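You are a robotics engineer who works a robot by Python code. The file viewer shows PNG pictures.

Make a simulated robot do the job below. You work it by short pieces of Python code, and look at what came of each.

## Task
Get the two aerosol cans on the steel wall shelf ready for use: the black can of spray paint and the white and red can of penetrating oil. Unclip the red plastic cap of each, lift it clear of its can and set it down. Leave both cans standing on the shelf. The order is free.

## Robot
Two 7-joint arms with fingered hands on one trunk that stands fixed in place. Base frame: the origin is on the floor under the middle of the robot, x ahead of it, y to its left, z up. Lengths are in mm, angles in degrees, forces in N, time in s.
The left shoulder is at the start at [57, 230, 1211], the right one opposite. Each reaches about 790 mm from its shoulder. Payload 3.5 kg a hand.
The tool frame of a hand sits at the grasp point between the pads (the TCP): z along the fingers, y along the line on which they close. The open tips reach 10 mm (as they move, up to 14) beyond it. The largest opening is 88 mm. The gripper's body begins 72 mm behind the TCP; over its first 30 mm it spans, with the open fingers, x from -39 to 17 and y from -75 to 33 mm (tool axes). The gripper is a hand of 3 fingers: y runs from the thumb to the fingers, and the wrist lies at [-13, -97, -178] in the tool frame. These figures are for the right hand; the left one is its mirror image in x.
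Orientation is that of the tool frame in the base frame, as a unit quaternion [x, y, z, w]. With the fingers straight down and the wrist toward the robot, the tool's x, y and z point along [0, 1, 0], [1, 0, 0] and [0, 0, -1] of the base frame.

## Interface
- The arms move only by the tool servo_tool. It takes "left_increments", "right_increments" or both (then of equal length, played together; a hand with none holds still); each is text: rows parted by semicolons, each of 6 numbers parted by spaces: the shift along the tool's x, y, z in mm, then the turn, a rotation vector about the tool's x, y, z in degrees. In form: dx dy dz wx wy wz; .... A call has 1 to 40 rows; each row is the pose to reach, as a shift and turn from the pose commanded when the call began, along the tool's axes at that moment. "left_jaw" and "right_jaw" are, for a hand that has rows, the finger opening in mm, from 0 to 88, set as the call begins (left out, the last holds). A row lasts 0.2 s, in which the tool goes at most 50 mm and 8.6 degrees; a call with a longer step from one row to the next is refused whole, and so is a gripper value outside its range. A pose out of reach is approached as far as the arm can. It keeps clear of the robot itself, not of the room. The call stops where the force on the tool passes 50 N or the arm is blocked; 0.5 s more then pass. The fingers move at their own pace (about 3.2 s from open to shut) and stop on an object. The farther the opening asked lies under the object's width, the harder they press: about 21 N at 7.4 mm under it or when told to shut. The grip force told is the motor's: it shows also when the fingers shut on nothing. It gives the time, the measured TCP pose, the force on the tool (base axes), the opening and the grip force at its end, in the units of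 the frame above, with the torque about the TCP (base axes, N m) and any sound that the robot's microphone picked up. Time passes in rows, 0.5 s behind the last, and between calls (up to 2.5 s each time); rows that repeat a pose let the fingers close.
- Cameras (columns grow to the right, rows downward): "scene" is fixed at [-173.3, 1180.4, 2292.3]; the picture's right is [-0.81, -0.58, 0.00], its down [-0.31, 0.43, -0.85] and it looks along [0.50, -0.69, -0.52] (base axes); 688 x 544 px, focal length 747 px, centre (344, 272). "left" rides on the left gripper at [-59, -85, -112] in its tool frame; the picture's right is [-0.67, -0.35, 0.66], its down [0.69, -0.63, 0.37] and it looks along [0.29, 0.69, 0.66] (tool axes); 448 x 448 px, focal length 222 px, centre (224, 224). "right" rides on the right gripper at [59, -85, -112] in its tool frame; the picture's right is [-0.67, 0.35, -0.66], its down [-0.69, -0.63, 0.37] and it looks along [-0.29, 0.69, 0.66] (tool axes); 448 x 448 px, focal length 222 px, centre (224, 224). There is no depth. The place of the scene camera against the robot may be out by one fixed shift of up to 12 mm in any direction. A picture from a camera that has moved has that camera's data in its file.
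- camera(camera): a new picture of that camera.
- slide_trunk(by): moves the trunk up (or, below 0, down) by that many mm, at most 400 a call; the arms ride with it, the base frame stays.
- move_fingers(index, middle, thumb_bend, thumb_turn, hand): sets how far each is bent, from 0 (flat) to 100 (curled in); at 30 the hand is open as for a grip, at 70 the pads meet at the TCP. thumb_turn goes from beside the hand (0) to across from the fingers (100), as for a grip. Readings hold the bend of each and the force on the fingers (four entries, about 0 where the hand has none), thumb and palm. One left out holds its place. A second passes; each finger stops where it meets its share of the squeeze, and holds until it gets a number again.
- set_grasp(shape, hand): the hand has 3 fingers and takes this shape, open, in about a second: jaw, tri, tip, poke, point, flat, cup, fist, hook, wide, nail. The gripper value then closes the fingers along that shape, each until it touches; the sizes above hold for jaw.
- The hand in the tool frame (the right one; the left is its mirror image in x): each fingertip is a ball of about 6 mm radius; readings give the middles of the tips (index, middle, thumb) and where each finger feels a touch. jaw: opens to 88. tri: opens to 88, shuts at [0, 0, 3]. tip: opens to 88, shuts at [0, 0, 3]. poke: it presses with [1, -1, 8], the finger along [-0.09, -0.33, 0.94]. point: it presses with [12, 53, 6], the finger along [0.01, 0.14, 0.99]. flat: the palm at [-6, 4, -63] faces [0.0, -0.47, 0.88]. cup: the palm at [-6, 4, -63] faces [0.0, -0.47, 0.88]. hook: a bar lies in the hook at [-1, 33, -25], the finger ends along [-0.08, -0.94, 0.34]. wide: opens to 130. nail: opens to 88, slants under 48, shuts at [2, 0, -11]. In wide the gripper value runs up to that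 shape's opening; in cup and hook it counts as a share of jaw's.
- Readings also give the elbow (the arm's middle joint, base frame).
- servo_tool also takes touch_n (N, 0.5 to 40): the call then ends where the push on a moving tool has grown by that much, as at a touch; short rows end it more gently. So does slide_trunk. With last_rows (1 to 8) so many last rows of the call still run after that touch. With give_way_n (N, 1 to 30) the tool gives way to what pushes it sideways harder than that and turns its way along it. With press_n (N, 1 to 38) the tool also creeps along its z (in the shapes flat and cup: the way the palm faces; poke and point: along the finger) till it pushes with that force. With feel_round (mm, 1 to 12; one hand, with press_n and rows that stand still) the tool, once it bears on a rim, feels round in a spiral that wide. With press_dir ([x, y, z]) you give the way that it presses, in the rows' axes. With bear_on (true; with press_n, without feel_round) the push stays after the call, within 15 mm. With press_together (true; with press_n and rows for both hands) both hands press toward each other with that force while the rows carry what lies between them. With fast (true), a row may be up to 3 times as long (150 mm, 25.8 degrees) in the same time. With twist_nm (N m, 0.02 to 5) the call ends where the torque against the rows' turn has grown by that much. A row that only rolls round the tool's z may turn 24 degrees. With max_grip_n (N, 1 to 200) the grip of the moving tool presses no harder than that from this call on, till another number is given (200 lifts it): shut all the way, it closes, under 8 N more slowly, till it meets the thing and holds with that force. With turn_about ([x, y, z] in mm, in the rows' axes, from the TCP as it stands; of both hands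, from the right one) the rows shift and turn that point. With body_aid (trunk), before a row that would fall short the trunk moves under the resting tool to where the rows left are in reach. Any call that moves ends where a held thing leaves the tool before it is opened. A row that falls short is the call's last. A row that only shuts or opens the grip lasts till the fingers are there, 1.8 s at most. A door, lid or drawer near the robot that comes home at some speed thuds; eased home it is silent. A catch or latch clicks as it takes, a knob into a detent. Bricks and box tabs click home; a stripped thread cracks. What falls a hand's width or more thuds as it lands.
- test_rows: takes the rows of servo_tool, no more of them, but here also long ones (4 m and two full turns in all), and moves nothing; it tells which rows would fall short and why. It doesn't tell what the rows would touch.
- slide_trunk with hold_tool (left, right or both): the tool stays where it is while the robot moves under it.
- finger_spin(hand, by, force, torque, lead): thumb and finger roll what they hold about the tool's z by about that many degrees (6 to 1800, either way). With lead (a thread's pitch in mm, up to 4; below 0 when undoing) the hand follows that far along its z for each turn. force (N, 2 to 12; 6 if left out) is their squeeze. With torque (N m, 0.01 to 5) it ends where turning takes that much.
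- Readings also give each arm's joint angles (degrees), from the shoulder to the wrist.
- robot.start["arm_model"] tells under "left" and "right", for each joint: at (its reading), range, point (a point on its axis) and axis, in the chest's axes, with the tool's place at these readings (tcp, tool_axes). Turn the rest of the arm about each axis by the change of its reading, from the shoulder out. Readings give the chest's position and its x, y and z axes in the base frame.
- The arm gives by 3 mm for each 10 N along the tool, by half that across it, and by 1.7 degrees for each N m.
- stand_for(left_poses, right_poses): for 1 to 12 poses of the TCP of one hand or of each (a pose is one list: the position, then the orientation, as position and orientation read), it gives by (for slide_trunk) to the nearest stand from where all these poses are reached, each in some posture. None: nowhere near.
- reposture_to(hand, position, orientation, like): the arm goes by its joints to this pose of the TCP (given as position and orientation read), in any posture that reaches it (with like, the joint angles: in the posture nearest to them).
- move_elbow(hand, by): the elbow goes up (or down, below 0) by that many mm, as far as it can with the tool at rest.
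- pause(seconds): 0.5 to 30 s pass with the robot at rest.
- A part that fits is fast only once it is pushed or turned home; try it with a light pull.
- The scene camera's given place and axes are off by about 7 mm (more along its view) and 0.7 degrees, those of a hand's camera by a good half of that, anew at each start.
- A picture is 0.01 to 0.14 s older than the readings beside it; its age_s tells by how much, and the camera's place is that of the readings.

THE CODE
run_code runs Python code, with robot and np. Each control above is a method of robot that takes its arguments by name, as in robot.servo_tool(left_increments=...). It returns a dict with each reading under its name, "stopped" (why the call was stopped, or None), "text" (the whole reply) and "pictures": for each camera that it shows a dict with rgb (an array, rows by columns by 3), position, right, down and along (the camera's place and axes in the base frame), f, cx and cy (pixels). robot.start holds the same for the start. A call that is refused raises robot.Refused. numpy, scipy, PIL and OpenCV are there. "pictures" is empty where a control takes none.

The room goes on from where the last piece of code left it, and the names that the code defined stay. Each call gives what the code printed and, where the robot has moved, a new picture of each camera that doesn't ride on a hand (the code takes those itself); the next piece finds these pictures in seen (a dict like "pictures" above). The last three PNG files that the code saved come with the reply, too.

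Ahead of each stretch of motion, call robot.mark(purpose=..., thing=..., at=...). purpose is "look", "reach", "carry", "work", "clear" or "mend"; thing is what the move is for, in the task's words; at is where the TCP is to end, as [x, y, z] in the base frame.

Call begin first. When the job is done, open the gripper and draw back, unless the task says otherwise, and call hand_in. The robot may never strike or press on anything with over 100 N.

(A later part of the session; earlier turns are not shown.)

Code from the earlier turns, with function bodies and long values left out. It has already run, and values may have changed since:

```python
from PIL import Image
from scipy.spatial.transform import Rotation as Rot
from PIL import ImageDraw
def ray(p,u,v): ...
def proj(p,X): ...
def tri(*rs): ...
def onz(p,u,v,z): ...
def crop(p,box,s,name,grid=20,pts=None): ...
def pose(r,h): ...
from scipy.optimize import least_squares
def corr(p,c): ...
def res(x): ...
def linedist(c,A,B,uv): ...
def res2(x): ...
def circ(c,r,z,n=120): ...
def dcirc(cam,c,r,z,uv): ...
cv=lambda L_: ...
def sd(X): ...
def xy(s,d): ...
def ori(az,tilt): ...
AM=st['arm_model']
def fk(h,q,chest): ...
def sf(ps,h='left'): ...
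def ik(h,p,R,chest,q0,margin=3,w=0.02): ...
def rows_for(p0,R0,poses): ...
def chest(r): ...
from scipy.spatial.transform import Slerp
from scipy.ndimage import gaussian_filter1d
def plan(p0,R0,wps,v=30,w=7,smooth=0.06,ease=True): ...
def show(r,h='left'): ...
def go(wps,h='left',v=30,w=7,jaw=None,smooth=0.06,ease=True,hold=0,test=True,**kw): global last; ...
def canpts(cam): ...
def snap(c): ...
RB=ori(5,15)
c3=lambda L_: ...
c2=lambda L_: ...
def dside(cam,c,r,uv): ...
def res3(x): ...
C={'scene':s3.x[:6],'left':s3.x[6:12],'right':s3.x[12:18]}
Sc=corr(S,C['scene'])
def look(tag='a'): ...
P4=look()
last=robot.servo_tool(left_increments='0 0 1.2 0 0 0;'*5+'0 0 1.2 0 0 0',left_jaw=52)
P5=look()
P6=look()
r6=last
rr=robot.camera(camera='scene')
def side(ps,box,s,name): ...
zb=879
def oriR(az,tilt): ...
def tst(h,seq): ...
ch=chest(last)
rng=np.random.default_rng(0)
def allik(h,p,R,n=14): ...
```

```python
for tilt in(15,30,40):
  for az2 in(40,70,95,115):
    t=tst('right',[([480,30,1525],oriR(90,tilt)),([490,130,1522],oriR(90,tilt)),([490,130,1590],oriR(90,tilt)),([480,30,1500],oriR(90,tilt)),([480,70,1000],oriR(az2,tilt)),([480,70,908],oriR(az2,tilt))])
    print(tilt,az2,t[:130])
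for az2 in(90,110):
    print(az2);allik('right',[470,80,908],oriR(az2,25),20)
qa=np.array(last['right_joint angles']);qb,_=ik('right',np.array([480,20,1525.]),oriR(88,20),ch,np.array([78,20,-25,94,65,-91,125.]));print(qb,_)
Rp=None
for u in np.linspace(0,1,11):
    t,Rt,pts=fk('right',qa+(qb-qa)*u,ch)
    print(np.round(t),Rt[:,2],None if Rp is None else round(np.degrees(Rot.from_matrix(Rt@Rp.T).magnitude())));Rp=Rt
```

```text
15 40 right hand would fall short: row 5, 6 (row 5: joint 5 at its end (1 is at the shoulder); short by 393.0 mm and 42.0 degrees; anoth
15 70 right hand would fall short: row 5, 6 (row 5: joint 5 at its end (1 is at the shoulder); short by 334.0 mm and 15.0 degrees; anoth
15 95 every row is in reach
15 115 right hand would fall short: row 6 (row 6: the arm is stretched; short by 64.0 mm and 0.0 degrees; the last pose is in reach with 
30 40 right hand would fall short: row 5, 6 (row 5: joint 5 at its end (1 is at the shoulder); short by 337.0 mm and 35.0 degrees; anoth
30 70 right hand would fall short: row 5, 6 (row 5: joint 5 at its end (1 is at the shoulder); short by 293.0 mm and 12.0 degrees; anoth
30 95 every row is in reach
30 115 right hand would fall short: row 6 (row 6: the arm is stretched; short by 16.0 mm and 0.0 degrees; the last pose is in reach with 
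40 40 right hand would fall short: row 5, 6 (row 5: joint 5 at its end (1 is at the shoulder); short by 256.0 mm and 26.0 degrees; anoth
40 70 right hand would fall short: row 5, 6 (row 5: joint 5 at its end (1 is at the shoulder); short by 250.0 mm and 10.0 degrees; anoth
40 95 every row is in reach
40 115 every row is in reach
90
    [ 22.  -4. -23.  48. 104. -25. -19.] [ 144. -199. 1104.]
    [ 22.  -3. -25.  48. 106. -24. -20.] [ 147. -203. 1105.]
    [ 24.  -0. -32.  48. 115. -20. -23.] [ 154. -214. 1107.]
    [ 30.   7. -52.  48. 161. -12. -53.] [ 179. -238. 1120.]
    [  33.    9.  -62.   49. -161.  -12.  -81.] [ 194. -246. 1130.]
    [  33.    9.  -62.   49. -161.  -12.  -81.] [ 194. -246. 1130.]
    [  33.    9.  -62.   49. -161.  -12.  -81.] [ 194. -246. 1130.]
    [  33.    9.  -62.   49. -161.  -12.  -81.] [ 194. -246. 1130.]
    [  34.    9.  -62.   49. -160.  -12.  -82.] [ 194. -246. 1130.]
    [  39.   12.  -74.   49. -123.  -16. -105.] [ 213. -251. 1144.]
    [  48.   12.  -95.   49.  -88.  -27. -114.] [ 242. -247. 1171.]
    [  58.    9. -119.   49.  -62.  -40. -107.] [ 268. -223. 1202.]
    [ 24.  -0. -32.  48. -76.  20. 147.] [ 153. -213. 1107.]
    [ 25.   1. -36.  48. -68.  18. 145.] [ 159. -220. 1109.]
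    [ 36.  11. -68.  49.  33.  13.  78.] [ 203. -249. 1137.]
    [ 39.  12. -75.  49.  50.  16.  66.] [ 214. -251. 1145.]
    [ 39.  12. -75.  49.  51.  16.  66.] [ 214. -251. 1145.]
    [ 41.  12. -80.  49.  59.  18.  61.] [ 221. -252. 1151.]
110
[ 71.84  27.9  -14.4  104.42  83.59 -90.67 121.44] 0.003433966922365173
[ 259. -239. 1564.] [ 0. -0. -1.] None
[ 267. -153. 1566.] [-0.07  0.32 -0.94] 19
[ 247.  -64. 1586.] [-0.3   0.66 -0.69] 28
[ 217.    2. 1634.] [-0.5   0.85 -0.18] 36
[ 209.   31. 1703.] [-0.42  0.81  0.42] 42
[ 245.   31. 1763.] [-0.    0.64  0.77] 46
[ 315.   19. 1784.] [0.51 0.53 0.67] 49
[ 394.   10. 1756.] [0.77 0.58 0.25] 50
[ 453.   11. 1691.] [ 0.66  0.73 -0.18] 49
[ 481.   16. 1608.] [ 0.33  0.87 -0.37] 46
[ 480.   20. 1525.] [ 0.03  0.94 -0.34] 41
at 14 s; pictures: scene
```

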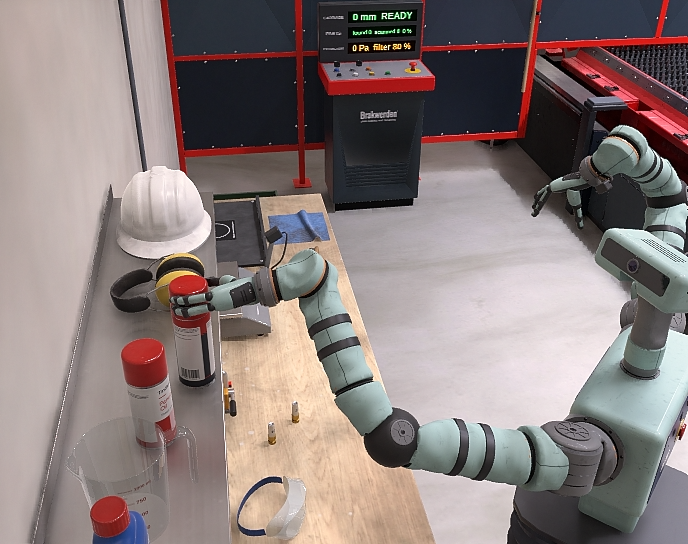

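```python
def run(pl,h='left',jaw=None,test=True,**kw):
    global last
    p0,R0=pose(last,h);a={h+'_increments':rows_for(p0,R0,pl)}
    if test:
        t=robot.test_rows(**a)['text']
        if 'every row is in reach' not in t: print('NOT MOVED',t);return None
    if jaw is not None:a[h+'_jaw']=jaw
    last=robot.servo_tool(**a,**kw);print(len(pl),'rows');show(last,h);return last
GB2=np.array([633,470.5,1517])-RB.apply([0,1,1.0])
robot.mark(purpose="reach",thing="black can of spray paint",at=[float(v) for v in GB2])
p,Rr=pose(last,'left')
run([(p,Rr)]+plan(p,Rr,[(GB2,RB)],v=20),jaw=82)
P7=look();r7=last
```

```text
8 rows
t 16.4 stop None position=[631.8, 468.4, 1515.0] contact_force=[-0.4, -0.7, -0.2] ft_torque=[-0.02, 0.05, 0.02] grip_width=81.9 grip_force=0.1 finger forces=[0.3, 0.0, 0.0, 0.0, 0.0, 0.0]
    left_touch: [[-6.1, 37.2, -12.9], -, -]
    left joints allow a turn about the tool's z of: [100.0, -90.0]
at 16 s; pictures: scene, a.png, b.png
```

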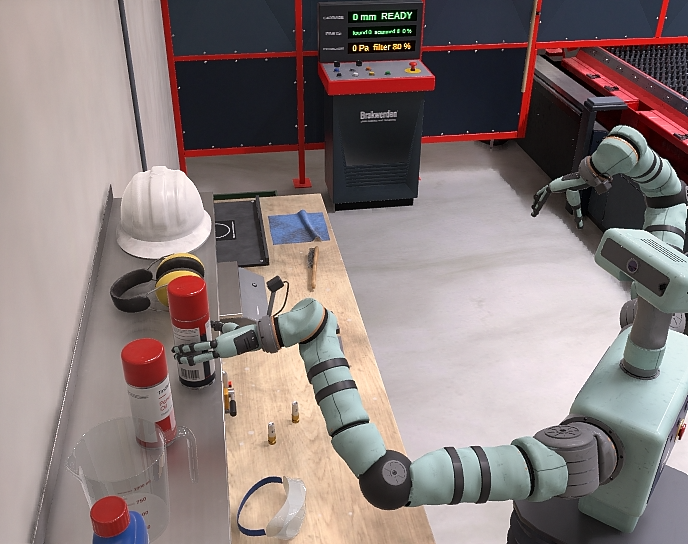

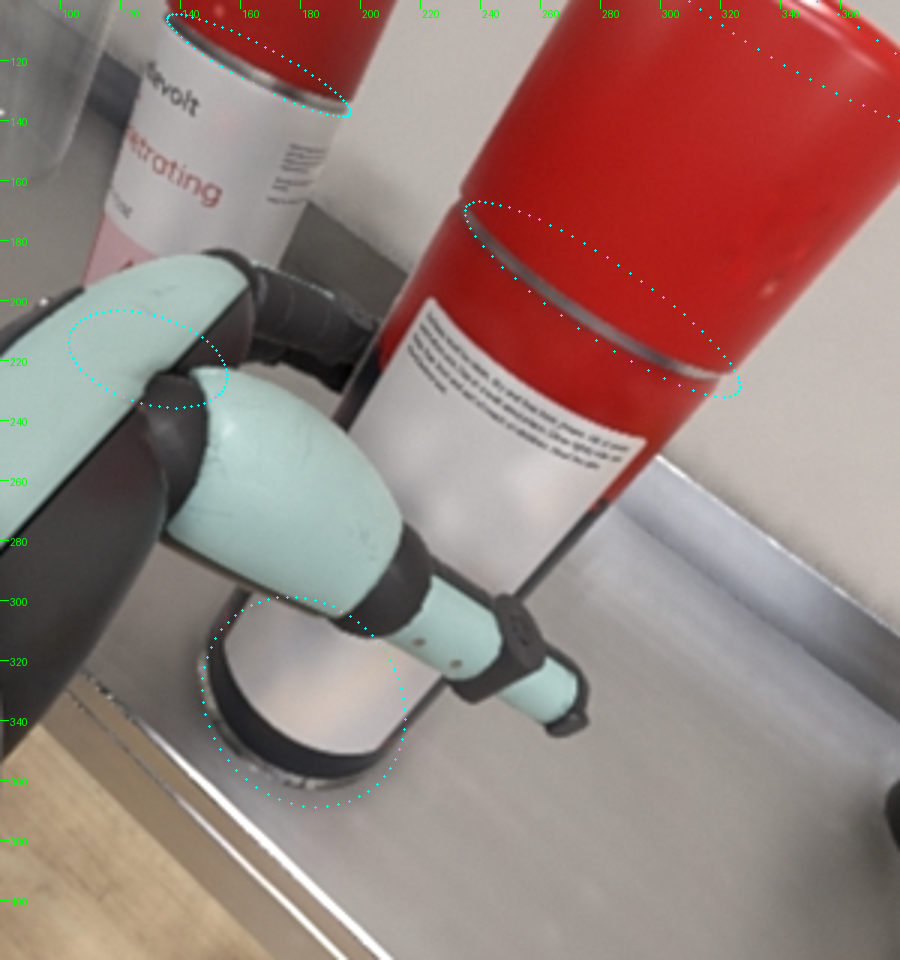

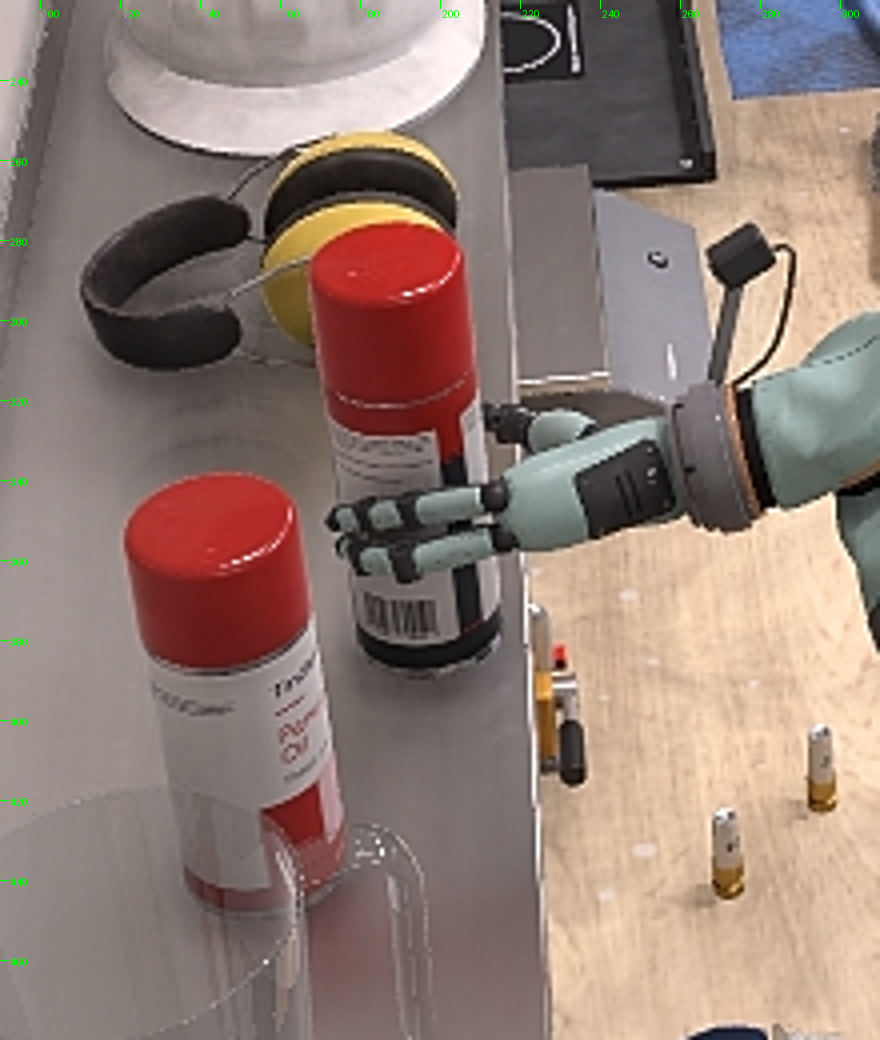

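```python
last=robot.servo_tool(left_increments='0 2 0 0 0 0;'+'0 3.5 0 0 0 0;'*3+'0 3.5 0 0 0 0',left_jaw=52);show(last);print(last['left_fingertips'])
PB,RBg=pose(last,'left');P8=look()
if last['left_grip_force']>15 and last['left_grip_width']>58:
    robot.mark(purpose="carry",thing="black can of spray paint",at=[490,130,1440])
    go([(PB+[0,0,12],RBg)],v=6,hold=2)
    P9=look()
    side([P8['left'],P9['left']],(130,120,340,380),3,'c.png')
```

```text
t 17.8 stop None position=[631.2, 470.9, 1517.4] contact_force=[-0.3, 0.3, -0.1] ft_torque=[0.02, -0.02, -0.02] grip_width=64.5 grip_force=21.3 finger forces=[12.2, 5.8, 0.1, 0.0, 18.0, 0.0]
    left_mean force: [0.02, 0.28, -0.13]
    left_touch: [[-4.7, 32.0, 3.5], [9.3, 32.0, 2.7], [0.5, -32.7, 5.3]]
    right_mean force: [-0.21, -0.17, 0.17]
    left joints allow a turn about the tool's z of: [100.0, -80.0]
[[-5.5, 34.4, 2.3], [8.9, 35.9, 2.4], [0.0, -36.9, 3.1]]
6 rows
t 19.8 stop None position=[632.3, 471.9, 1528.8] contact_force=[-0.1, 0.5, -3.0] ft_torque=[-0.03, -0.01, -0.03] grip_width=63.2 grip_force=20.5 finger forces=[12.3, 5.7, 0.1, 0.0, 18.1, 0.0]
    left_mean force: [-0.15, 0.31, -4.13]
    left_touch: [[-5.1, 32.3, 3.5], [10.1, 32.4, 3.3], [0.2, -32.9, 3.0]]
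    right_mean force: [0.17, 0.12, -0.02]
    left joints allow a turn about the tool's z of: [360.0, -80.0]
at 20 s; pictures: scene, a.png, b.png, c.png
```

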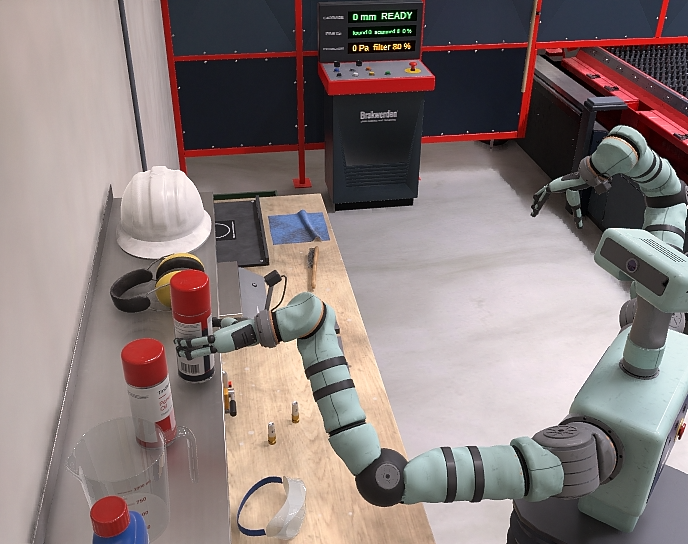

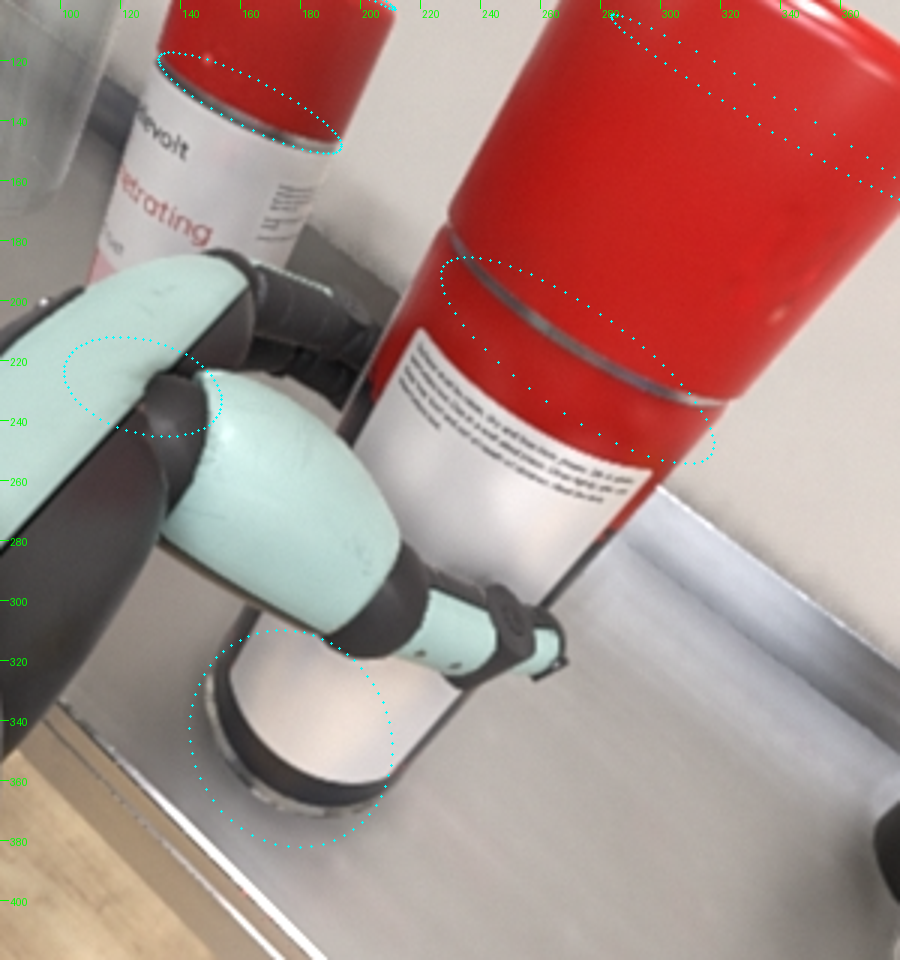

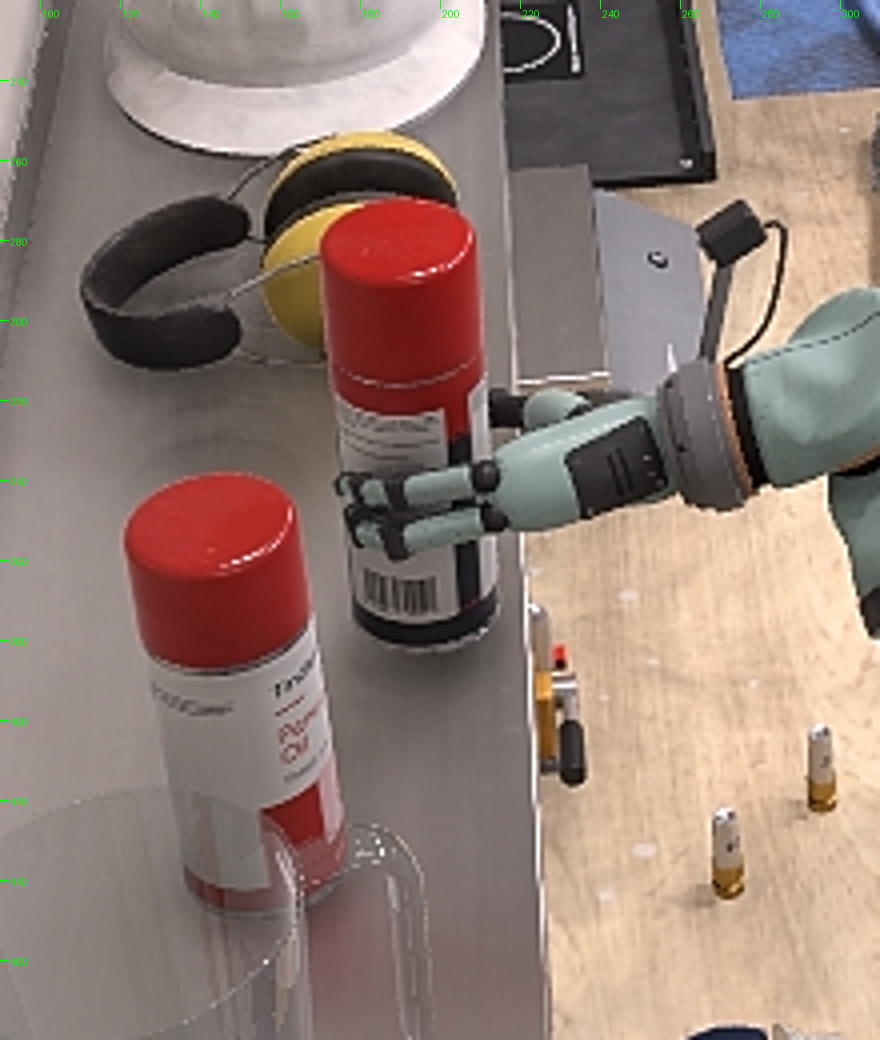

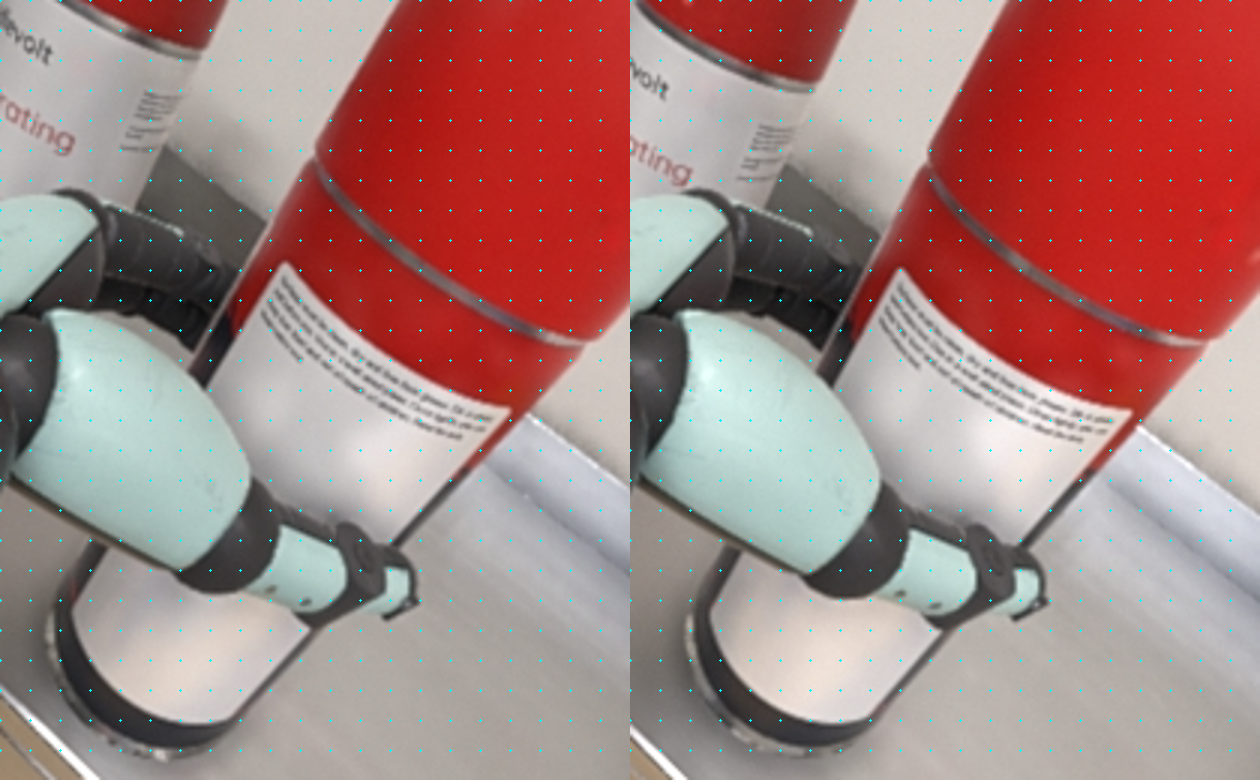

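```python
P10={c:snap(c) for c in('scene','left')}
side([P8['scene'],P9['scene'],P10['scene']],(160,260,225,395),7,'a.png')
side([P9['left'],P10['left']],(130,40,448,380),2,'b.png')
for z in(1440,1380):
 for tilt,az in((30,95),(25,95),(35,100)):
    print(z,tilt,az,tst('right',[([495,40,z+85],oriR(az,tilt)),([490,130,z+82],oriR(az,tilt)),([490,130,z+150],oriR(az,tilt)),([480,50,z+130],oriR(az,tilt)),([500,30,1000],oriR(az,tilt)),([500,30,905],oriR(az,tilt)),([500,-20,1000],oriR(az,tilt)),([495,40,z+85],oriR(az,tilt)),([490,130,z+82],oriR(az,tilt)),([490,130,z+150],oriR(az,tilt)),([480,50,z+130],oriR(az,tilt)),([420,110,1000],oriR(az,tilt)),([420,110,905],oriR(az,tilt))]))
```

```text
1440 30 95 every row is in reach
1440 25 95 every row is in reach
1440 35 100 every row is in reach
1380 30 95 every row is in reach
1380 25 95 every row is in reach
1380 35 100 every row is in reach
at 20 s; pictures: scene, a.png, b.png
```

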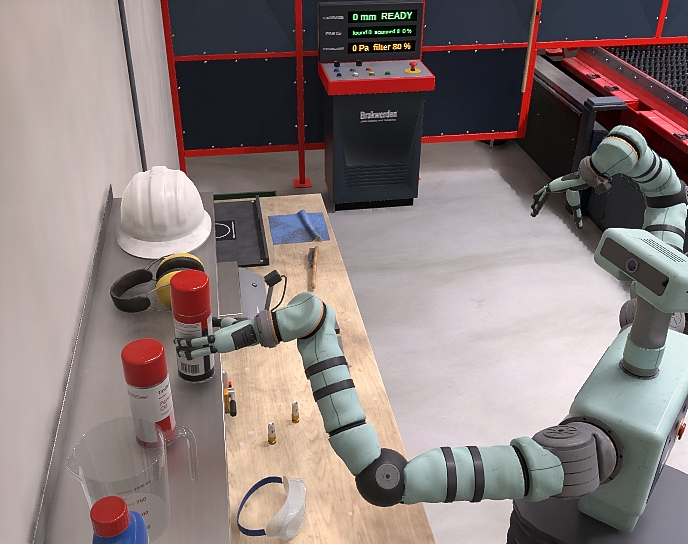

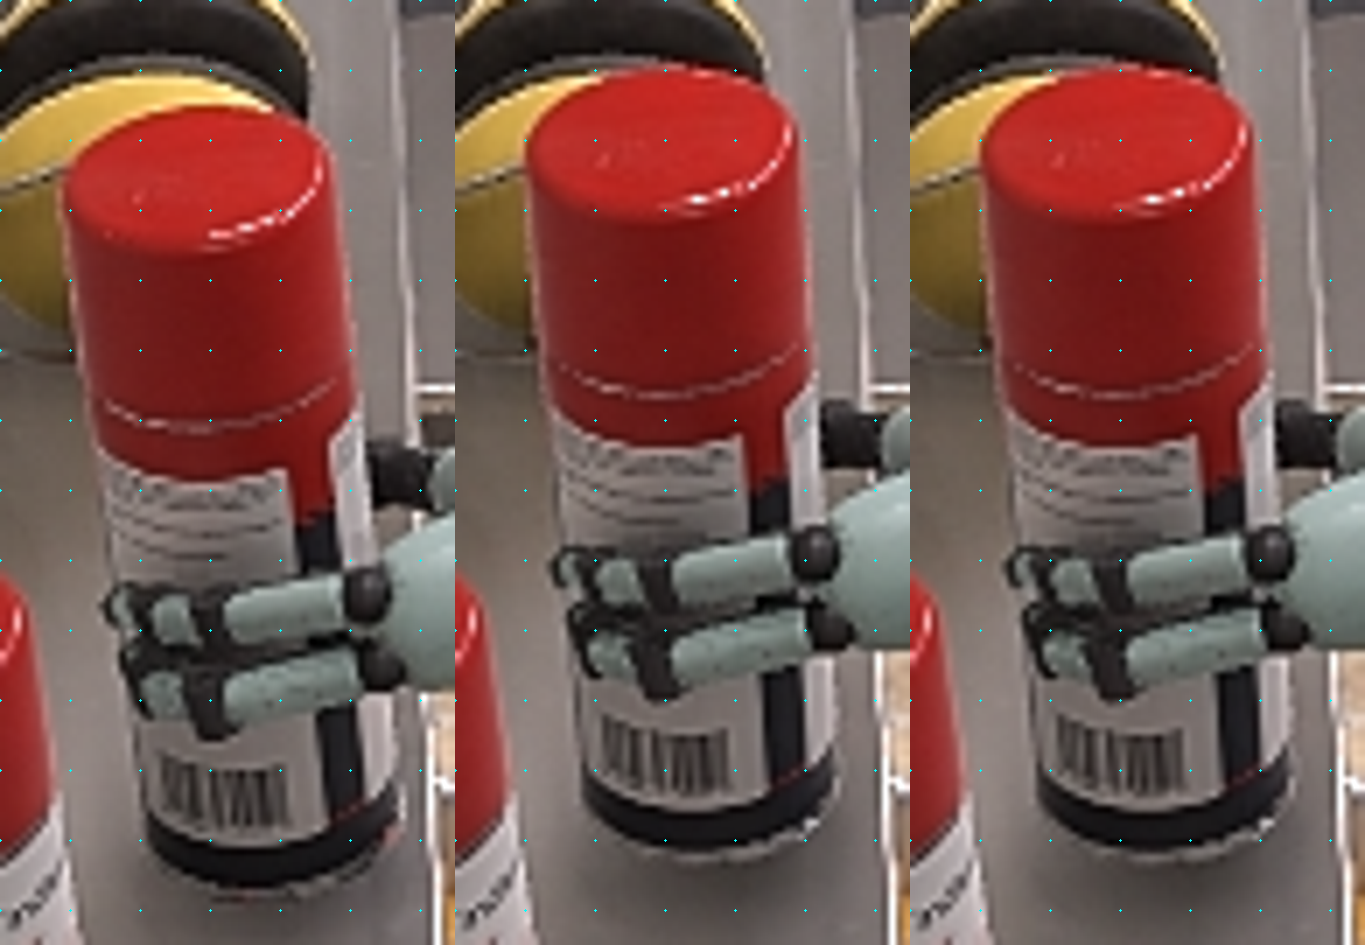

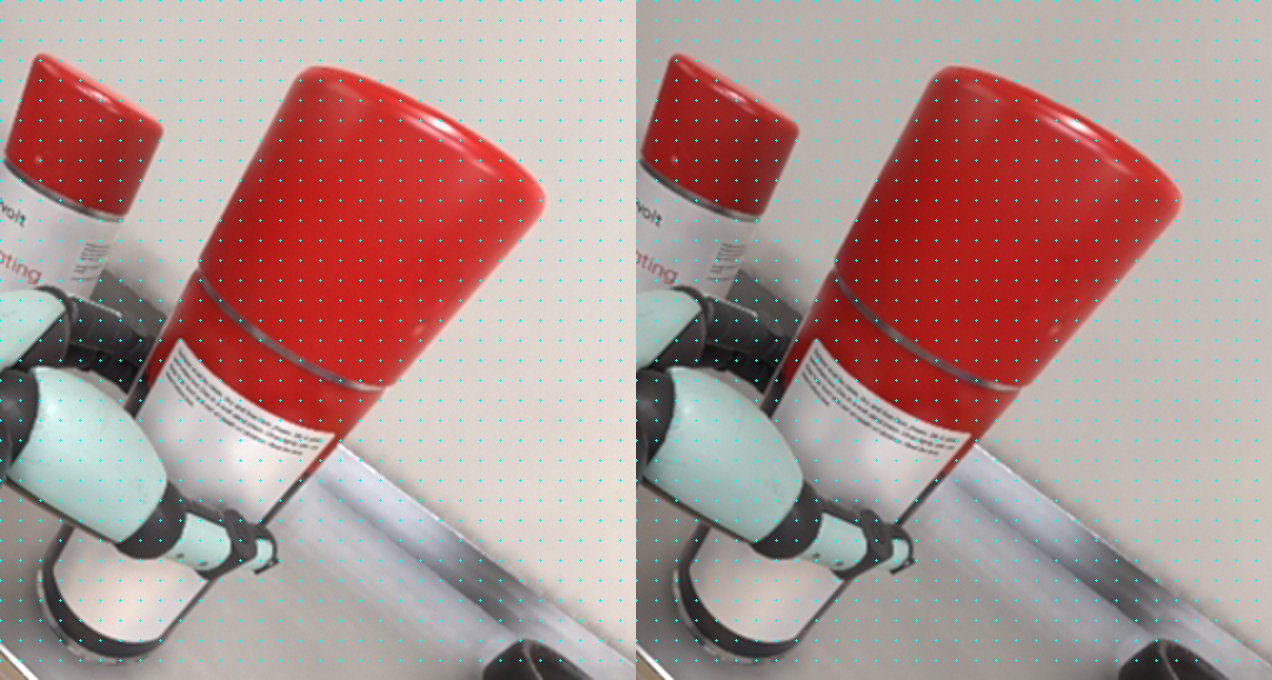

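```python
def plan_n(p0,R0,wps,n,smooth=0.08,v=30,w=7):
    ps=[np.array(p0,float)]+[np.array(p,float) for p,_ in wps];Rs=[R0]+[R for _,R in wps]
    c=[max(np.linalg.norm(ps[i+1]-ps[i])/v,np.degrees((Rs[i].inv()*Rs[i+1]).magnitude())/w,1e-3) for i in range(len(wps))]
    T=np.r_[0,np.cumsum(c)];N=400;t=np.linspace(0,T[-1],N)
    X=np.c_[[np.interp(t,T,[p[k] for p in ps]) for k in range(3)]].T
    if len(wps)>1 and smooth:
        E=np.r_[2*X[0]-X[:0:-1],X,2*X[-1]-X[-2::-1]];X=gaussian_filter1d(E,smooth*N,axis=0)[N-1:2*N-1]
    sl=Slerp(T,Rot.concatenate(Rs))
    sp=np.array([min(1,(i+.7)/4,(n-i-.3)/4) for i in range(n)])
    u=np.minimum(np.cumsum(sp)/sp.sum()*T[-1],T[-1])
    return [(np.array([np.interp(ui,t,X[:,k]) for k in range(3)]),sl(ui)) for ui in u]
def run2(pl,pr,test=True,dry=False,**kw):
    global last
    a={'left_increments':rows_for(*pose(last,'left'),pl),'right_increments':rows_for(*pose(last,'right'),pr)}
    if test:
        t=robot.test_rows(**a)['text']
        if dry or 'every row is in reach' not in t: print('NOT MOVED',t);return None
    last=robot.servo_tool(**a,**kw);print(len(pl),'rows');show(last,'left');show(last,'right');print(last['left_joint angles'],last['right_joint angles']);return last
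ML=np.array([490,130,1420.]);RML=ori(-40,15);RR=oriR(95,25)
n=22
pl=plan_n(*pose(last,'left'),[([565,385,1538],ori(-5,15)),(ML,RML)],n)
pr=plan_n(*pose(last,'right'),[([497,45,1505],RR)],n)
robot.mark(purpose="carry",thing="black can of spray paint, to where the other hand can unclip its cap",at=[float(v) for v in ML])
run2(pl,pr)
def look3(box=(300,180,520,400)):
    Pn={c:snap(c) for c in('scene','left','right')}
    crop(Pn['left'],(0,0,448,448),2,'a.png',20);crop(Pn['right'],(0,0,448,448),2,'b.png',20)
    crop(Pn['scene'],box,4,'c.png',20)
    return Pn
P11=look3();r11=last
```

```text
22 rows
t 25.4 stop None position=[488.0, 130.1, 1420.5] contact_force=[-0.1, -0.1, -4.4] ft_torque=[-0.02, 0.02, 0.02] grip_width=64.0 grip_force=21.2 finger forces=[11.3, 5.7, 0.1, 0.1, 17.1, 0.0]
    left_touch: [[-4.7, 32.3, 2.6], [9.5, 32.1, 3.2], [0.4, -33.5, 3.0]]
    left joints allow a turn about the tool's z of: [340.0, -30.0]
    right joints allow a turn about the tool's z of: [110.0, -40.0]
t 25.4 stop None position=[496.4, 43.3, 1505.4] contact_force=[-0.6, 1.0, -0.3] ft_torque=[-0.01, 0.01, 0.03] grip_width=87.5 grip_force=0.1 finger forces=[0.0, 0.0, 0.0, 0.1, 0.1, 0.0]
    left_touch: [[-4.7, 32.3, 2.6], [9.5, 32.1, 3.2], [0.4, -33.5, 3.0]]
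    left joints allow a turn about the tool's z of: [340.0, -30.0]
    right joints allow a turn about the tool's z of: [110.0, -40.0]
[46.0, 18.2, -10.5, 134.1, 44.2, -124.8, 150.3] [86.7, 47.1, -44.9, 96.8, -115.2, 57.8, -102.4]
at 25 s; pictures: scene, a.png, b.png, c.png
```

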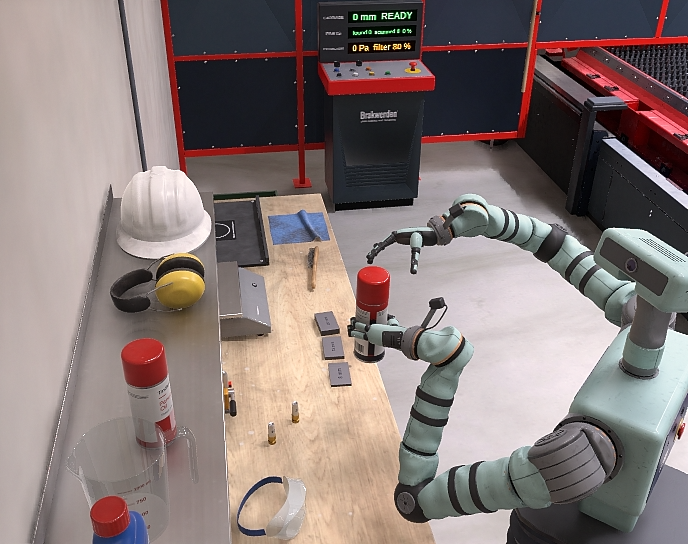

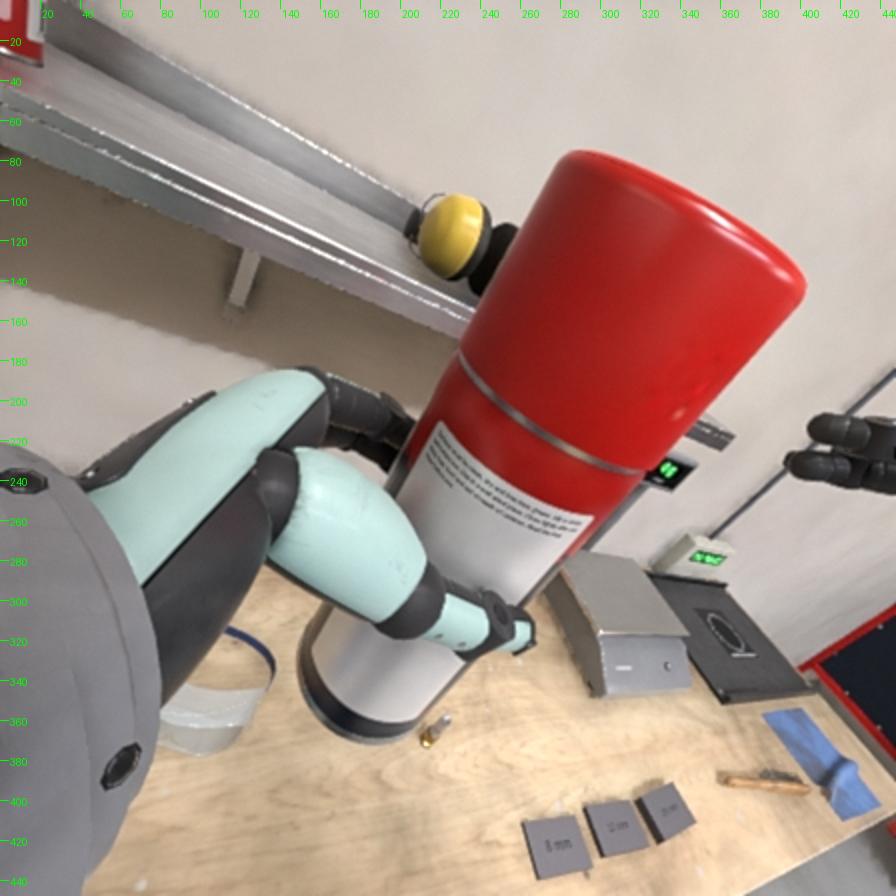

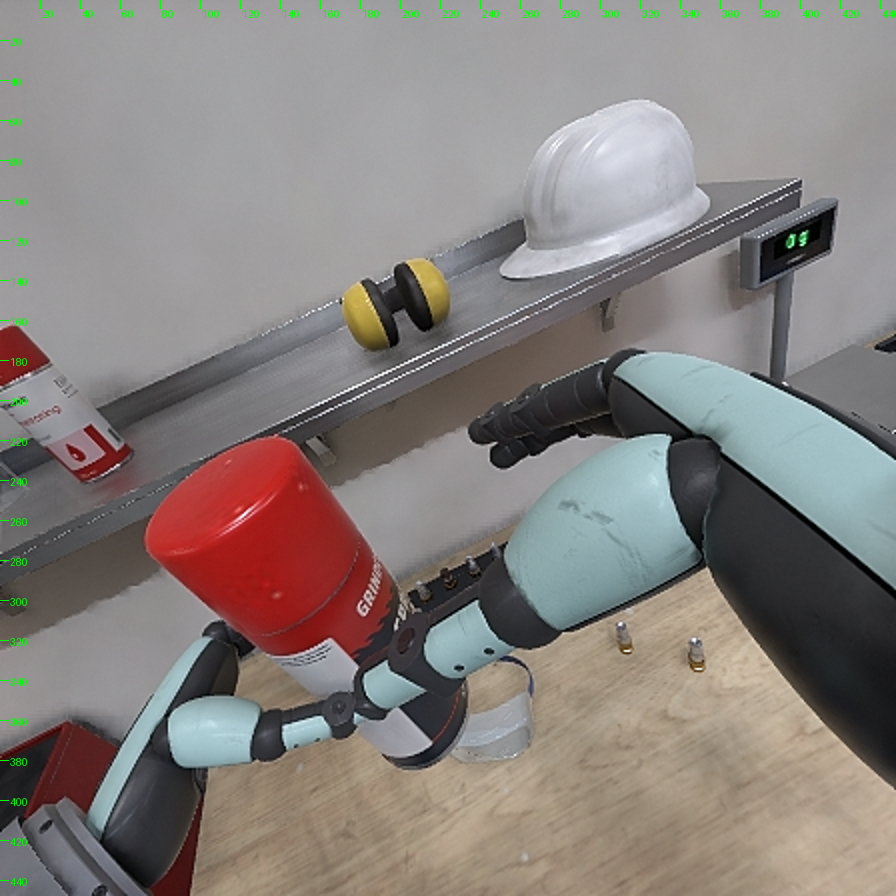

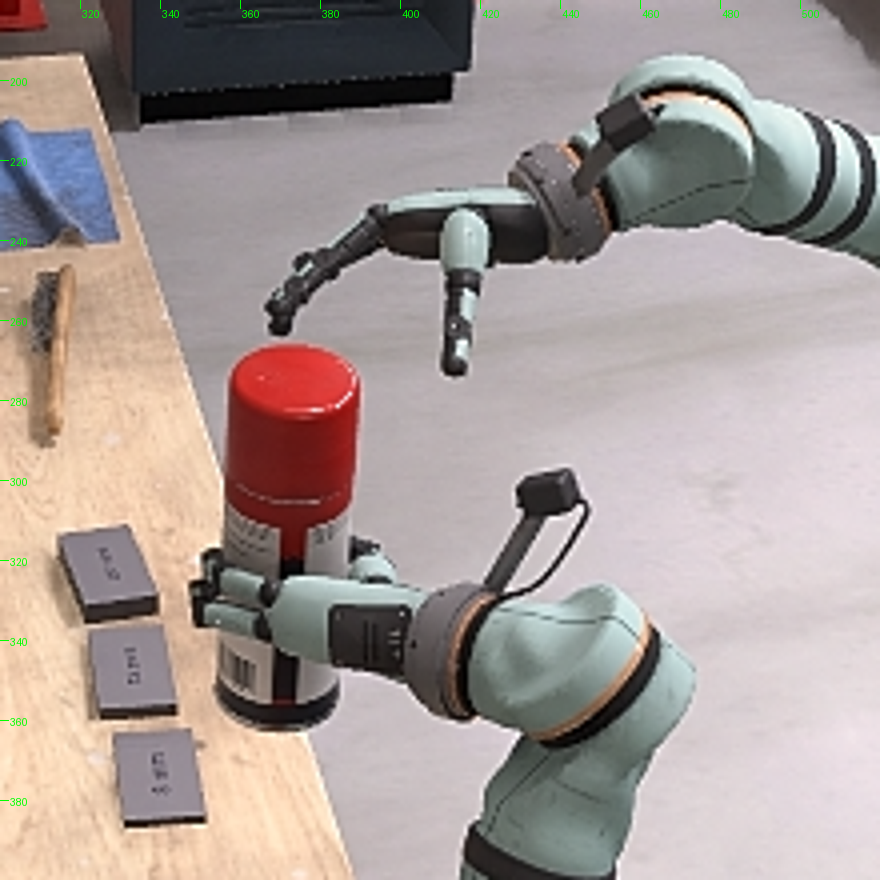

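```python
def axis_of(x): a=np.array([x[3],x[4],1.]);return a/np.linalg.norm(a)
def ring(c,a,r,n=360):
    e1=np.cross(a,[0,1,0]);e1/=np.linalg.norm(e1);e2=np.cross(a,e1);t=np.linspace(0,2*np.pi,n,endpoint=False)
    return c+r*(np.outer(np.cos(t),e1)+np.outer(np.sin(t),e2))
def dring(cam,c,a,r,uv):
    q=proj(cam,ring(c,a,r));d=np.linalg.norm(q-uv,axis=1);i=d.argmin()
    t=q[(i+1)%360]-q[i-1];t/=np.linalg.norm(t);w=uv-q[i];return t[0]*w[1]-t[1]*w[0]
def dcyl(cam,c,a,r,uv):
    o,d=ray(cam,*uv);nn=np.cross(d,a);nn/=np.linalg.norm(nn)
    return (abs((c-o)@nn)-r)*cam['f']/np.linalg.norm(c-o)
def fitcan(Pn,O,x0,hb,ht=50,r=32.3):
    cam={k:corr(Pn[k],C[k]) for k in Pn}
    def f(x):
        c=x[:3];a=axis_of(x);o=[]
        for k,ty,L_ in O:
            for u in L_:
                u=np.array(u,float)
                o.append(dcyl(cam[k],c,a,r,u) if ty=='side' else dring(cam[k],c+a*{'seam':0,'base':-hb,'top':ht}[ty],a,r-3*(ty=='top'),u))
        return o
    s=least_squares(f,np.r_[x0,0,0],loss='soft_l1');print(s.x[:3],np.degrees(s.x[3:]),np.round(s.fun,1));return s.x[:3],axis_of(s.x)
h2=lambda L_:[(a/2,b/2) for a,b in L_];s4=lambda L_:[(300+a/4,180+b/4) for a,b in L_]
O=[('left','side',h2([(545,182),(500,265),(465,332),(780,325),(720,388),(660,450),(400,472),(560,570),(440,700)])),('left','seam',h2([(480,385),(530,428),(580,457),(620,469)])),('left','base',h2([(301,680),(330,728),(370,742)])),
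('right','side',h2([(165,570),(220,620),(310,460),(355,530),(375,747)])),('right','seam',h2([(280,632),(320,605),(350,570)])),('right','top',h2([(185,478),(230,449)])),('right','base',h2([(415,768),(450,750)])),
('scene','side',s4([(229,410),(225,490),(218,670),(359,410),(355,480),(341,675)])),('scene','seam',s4([(250,494),(290,502),(320,501)])),('scene','top',s4([(260,349),(295,344),(330,351)])),('scene','base',s4([(240,722),(280,731),(315,725)]))]
cS,aS=fitcan(P11,O,[488,130,1480],145)
pL,RL=pose(last,'left');print('in left tool',RL.inv().apply(cS-pL),RL.inv().apply(aS),'grip centre',pL+RL.apply([0,-.5,3]),cS-aS*59)
```

```text
[ 483.29  131.35 1479.89] [-2.06  0.97] [-0.5 -0.2 -0.4 -0.9 -1.7 -3.  -5.  -0.3 -1.3 -0.1  0.5  0.4 -1.1 -0.8 -0.1 -1.1  0.6  1.6  1.6 -0.6  0.7  2.6  1.8  2.3  1.6  1.3  2.6  3.  -0.4
 -0.4 -0.9 -0.3  0.1  0.5  0.1 -0.3  0.2  0.7  0.8  0.9 -0.1 -0.1  0.3]
in left tool [-56.2   -1.98 -19.73] [-0.95 -0.01 -0.3 ] grip centre [ 489.89  127.85 1419.72] [ 485.4   130.35 1420.94]
at 25 s; pictures: none, as the robot has not moved
```

```python
GR=np.array([485,130.5,1498])-RR.apply([0,-1,3])
robot.mark(purpose="reach",thing="red cap of the black can of spray paint",at=[float(v) for v in GR])
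go([(GR,RR)],h='right',v=18)
P12=look3((320,210,480,370));r12=last
pR,RRm=pose(last,'right');print(proj(Sc,pR+RRm.apply(np.array(last['right_fingertips']))),proj(corr(P12['left'],C['left']),pR+RRm.apply(np.array(last['right_fingertips']))))
```

```text
7 rows
t 27.8 stop None position=[483.7, 125.8, 1497.9] contact_force=[0.5, 0.3, 0.5] ft_torque=[0.02, -0.04, 0.0] grip_width=87.5 grip_force=0.1 finger forces=[0.0, 0.0, 0.0, 0.0, 0.1, 0.0]
    left_touch: [[-4.7, 31.9, 2.8], [8.2, 31.6, 2.8], [0.9, -33.4, 3.2]]
    right joints allow a turn about the tool's z of: [100.0, -40.0]
[[351.63 279.46]
 [352.2  283.61]
 [396.36 294.75]] [[305.88 160.75]
 [300.22 178.92]
 [305.55 194.68]]
at 28 s; pictures: scene, a.png, b.png, c.png
```

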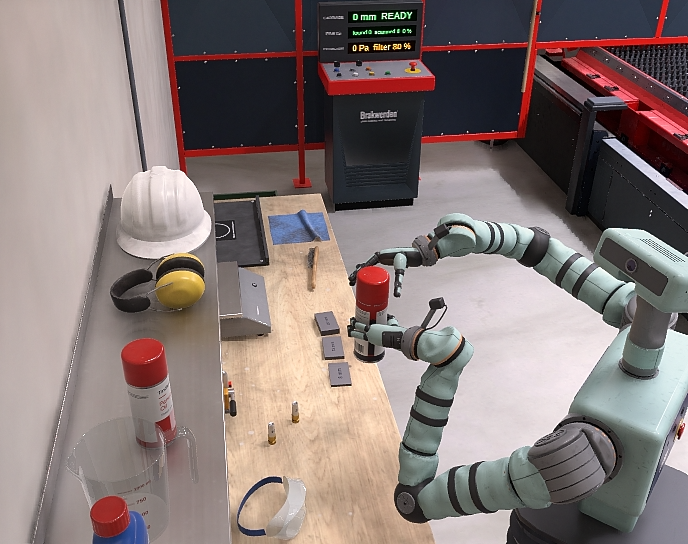

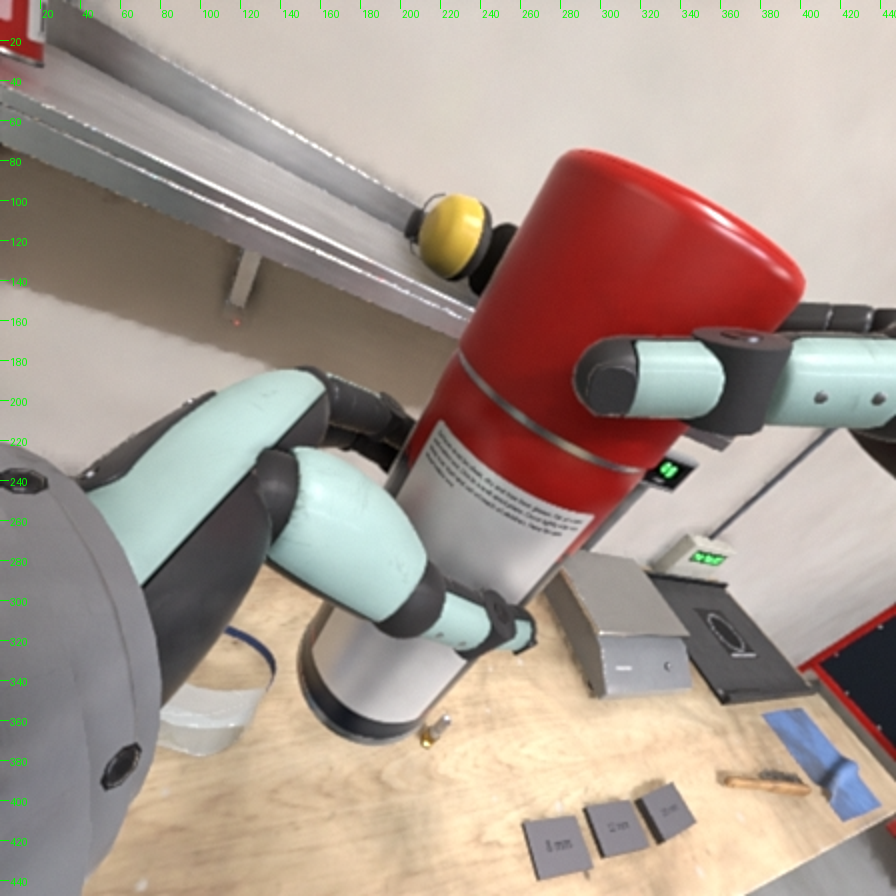

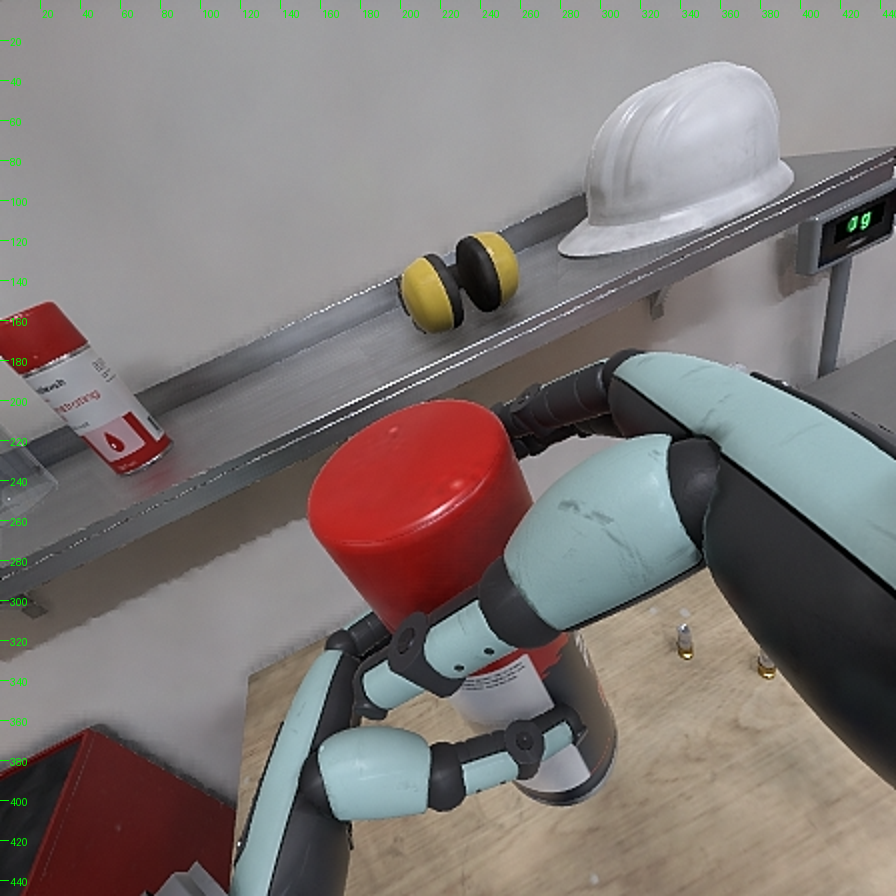

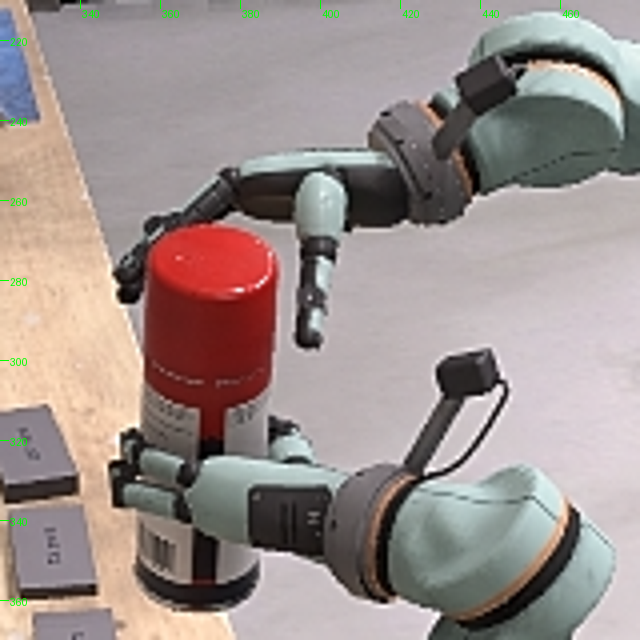

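```python
pR,RRm=pose(last,'right')
d=np.array([1.5,3,0])
run([(pR+d/2,RRm)]+[(pR+d,RRm)]*5,h='right',jaw=52)
print(last['right_fingertips']);show(last,'left')
P13=look3((320,210,480,370));r13=last
```

```text
6 rows
t 29.1 stop None position=[484.8, 128.1, 1501.1] contact_force=[-0.3, -0.3, 0.6] ft_torque=[0.0, 0.0, -0.02] grip_width=60.6 grip_force=20.4 finger forces=[13.6, 6.7, 0.0, 0.0, 20.4, 0.0]
    left_mean force: [0.08, 0.05, -3.99]
    left_touch: [[-4.1, 32.0, 2.9], [9.2, 32.7, 2.6], [0.3, -33.1, 3.1]]
    right_mean force: [-0.34, 0.3, 0.17]
    right_touch: [[5.4, 31.3, 5.0], [-9.6, 32.7, 2.6], [0.1, -32.7, 2.5]]
    right joints allow a turn about the tool's z of: [90.0, -40.0]
[[4.9, 34.6, 3.5], [-9.2, 36.4, 3.0], [-0.7, -35.9, 2.2]]
t 29.1 stop None position=[487.8, 130.1, 1419.7] contact_force=[0.3, -0.2, -4.9] ft_torque=[0.01, -0.04, -0.01] grip_width=64.0 grip_force=20.6 finger forces=[11.7, 5.6, 0.0, 0.0, 17.5, 0.1]
    left_mean force: [0.08, 0.05, -3.99]
    left_touch: [[-4.1, 32.0, 2.9], [9.2, 32.7, 2.6], [0.3, -33.1, 3.1]]
    right_mean force: [-0.34, 0.3, 0.17]
    right_touch: [[5.4, 31.3, 5.0], [-9.6, 32.7, 2.6], [0.1, -32.7, 2.5]]
    right joints allow a turn about the tool's z of: [90.0, -40.0]
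at 29 s; pictures: scene, a.png, b.png, c.png
```

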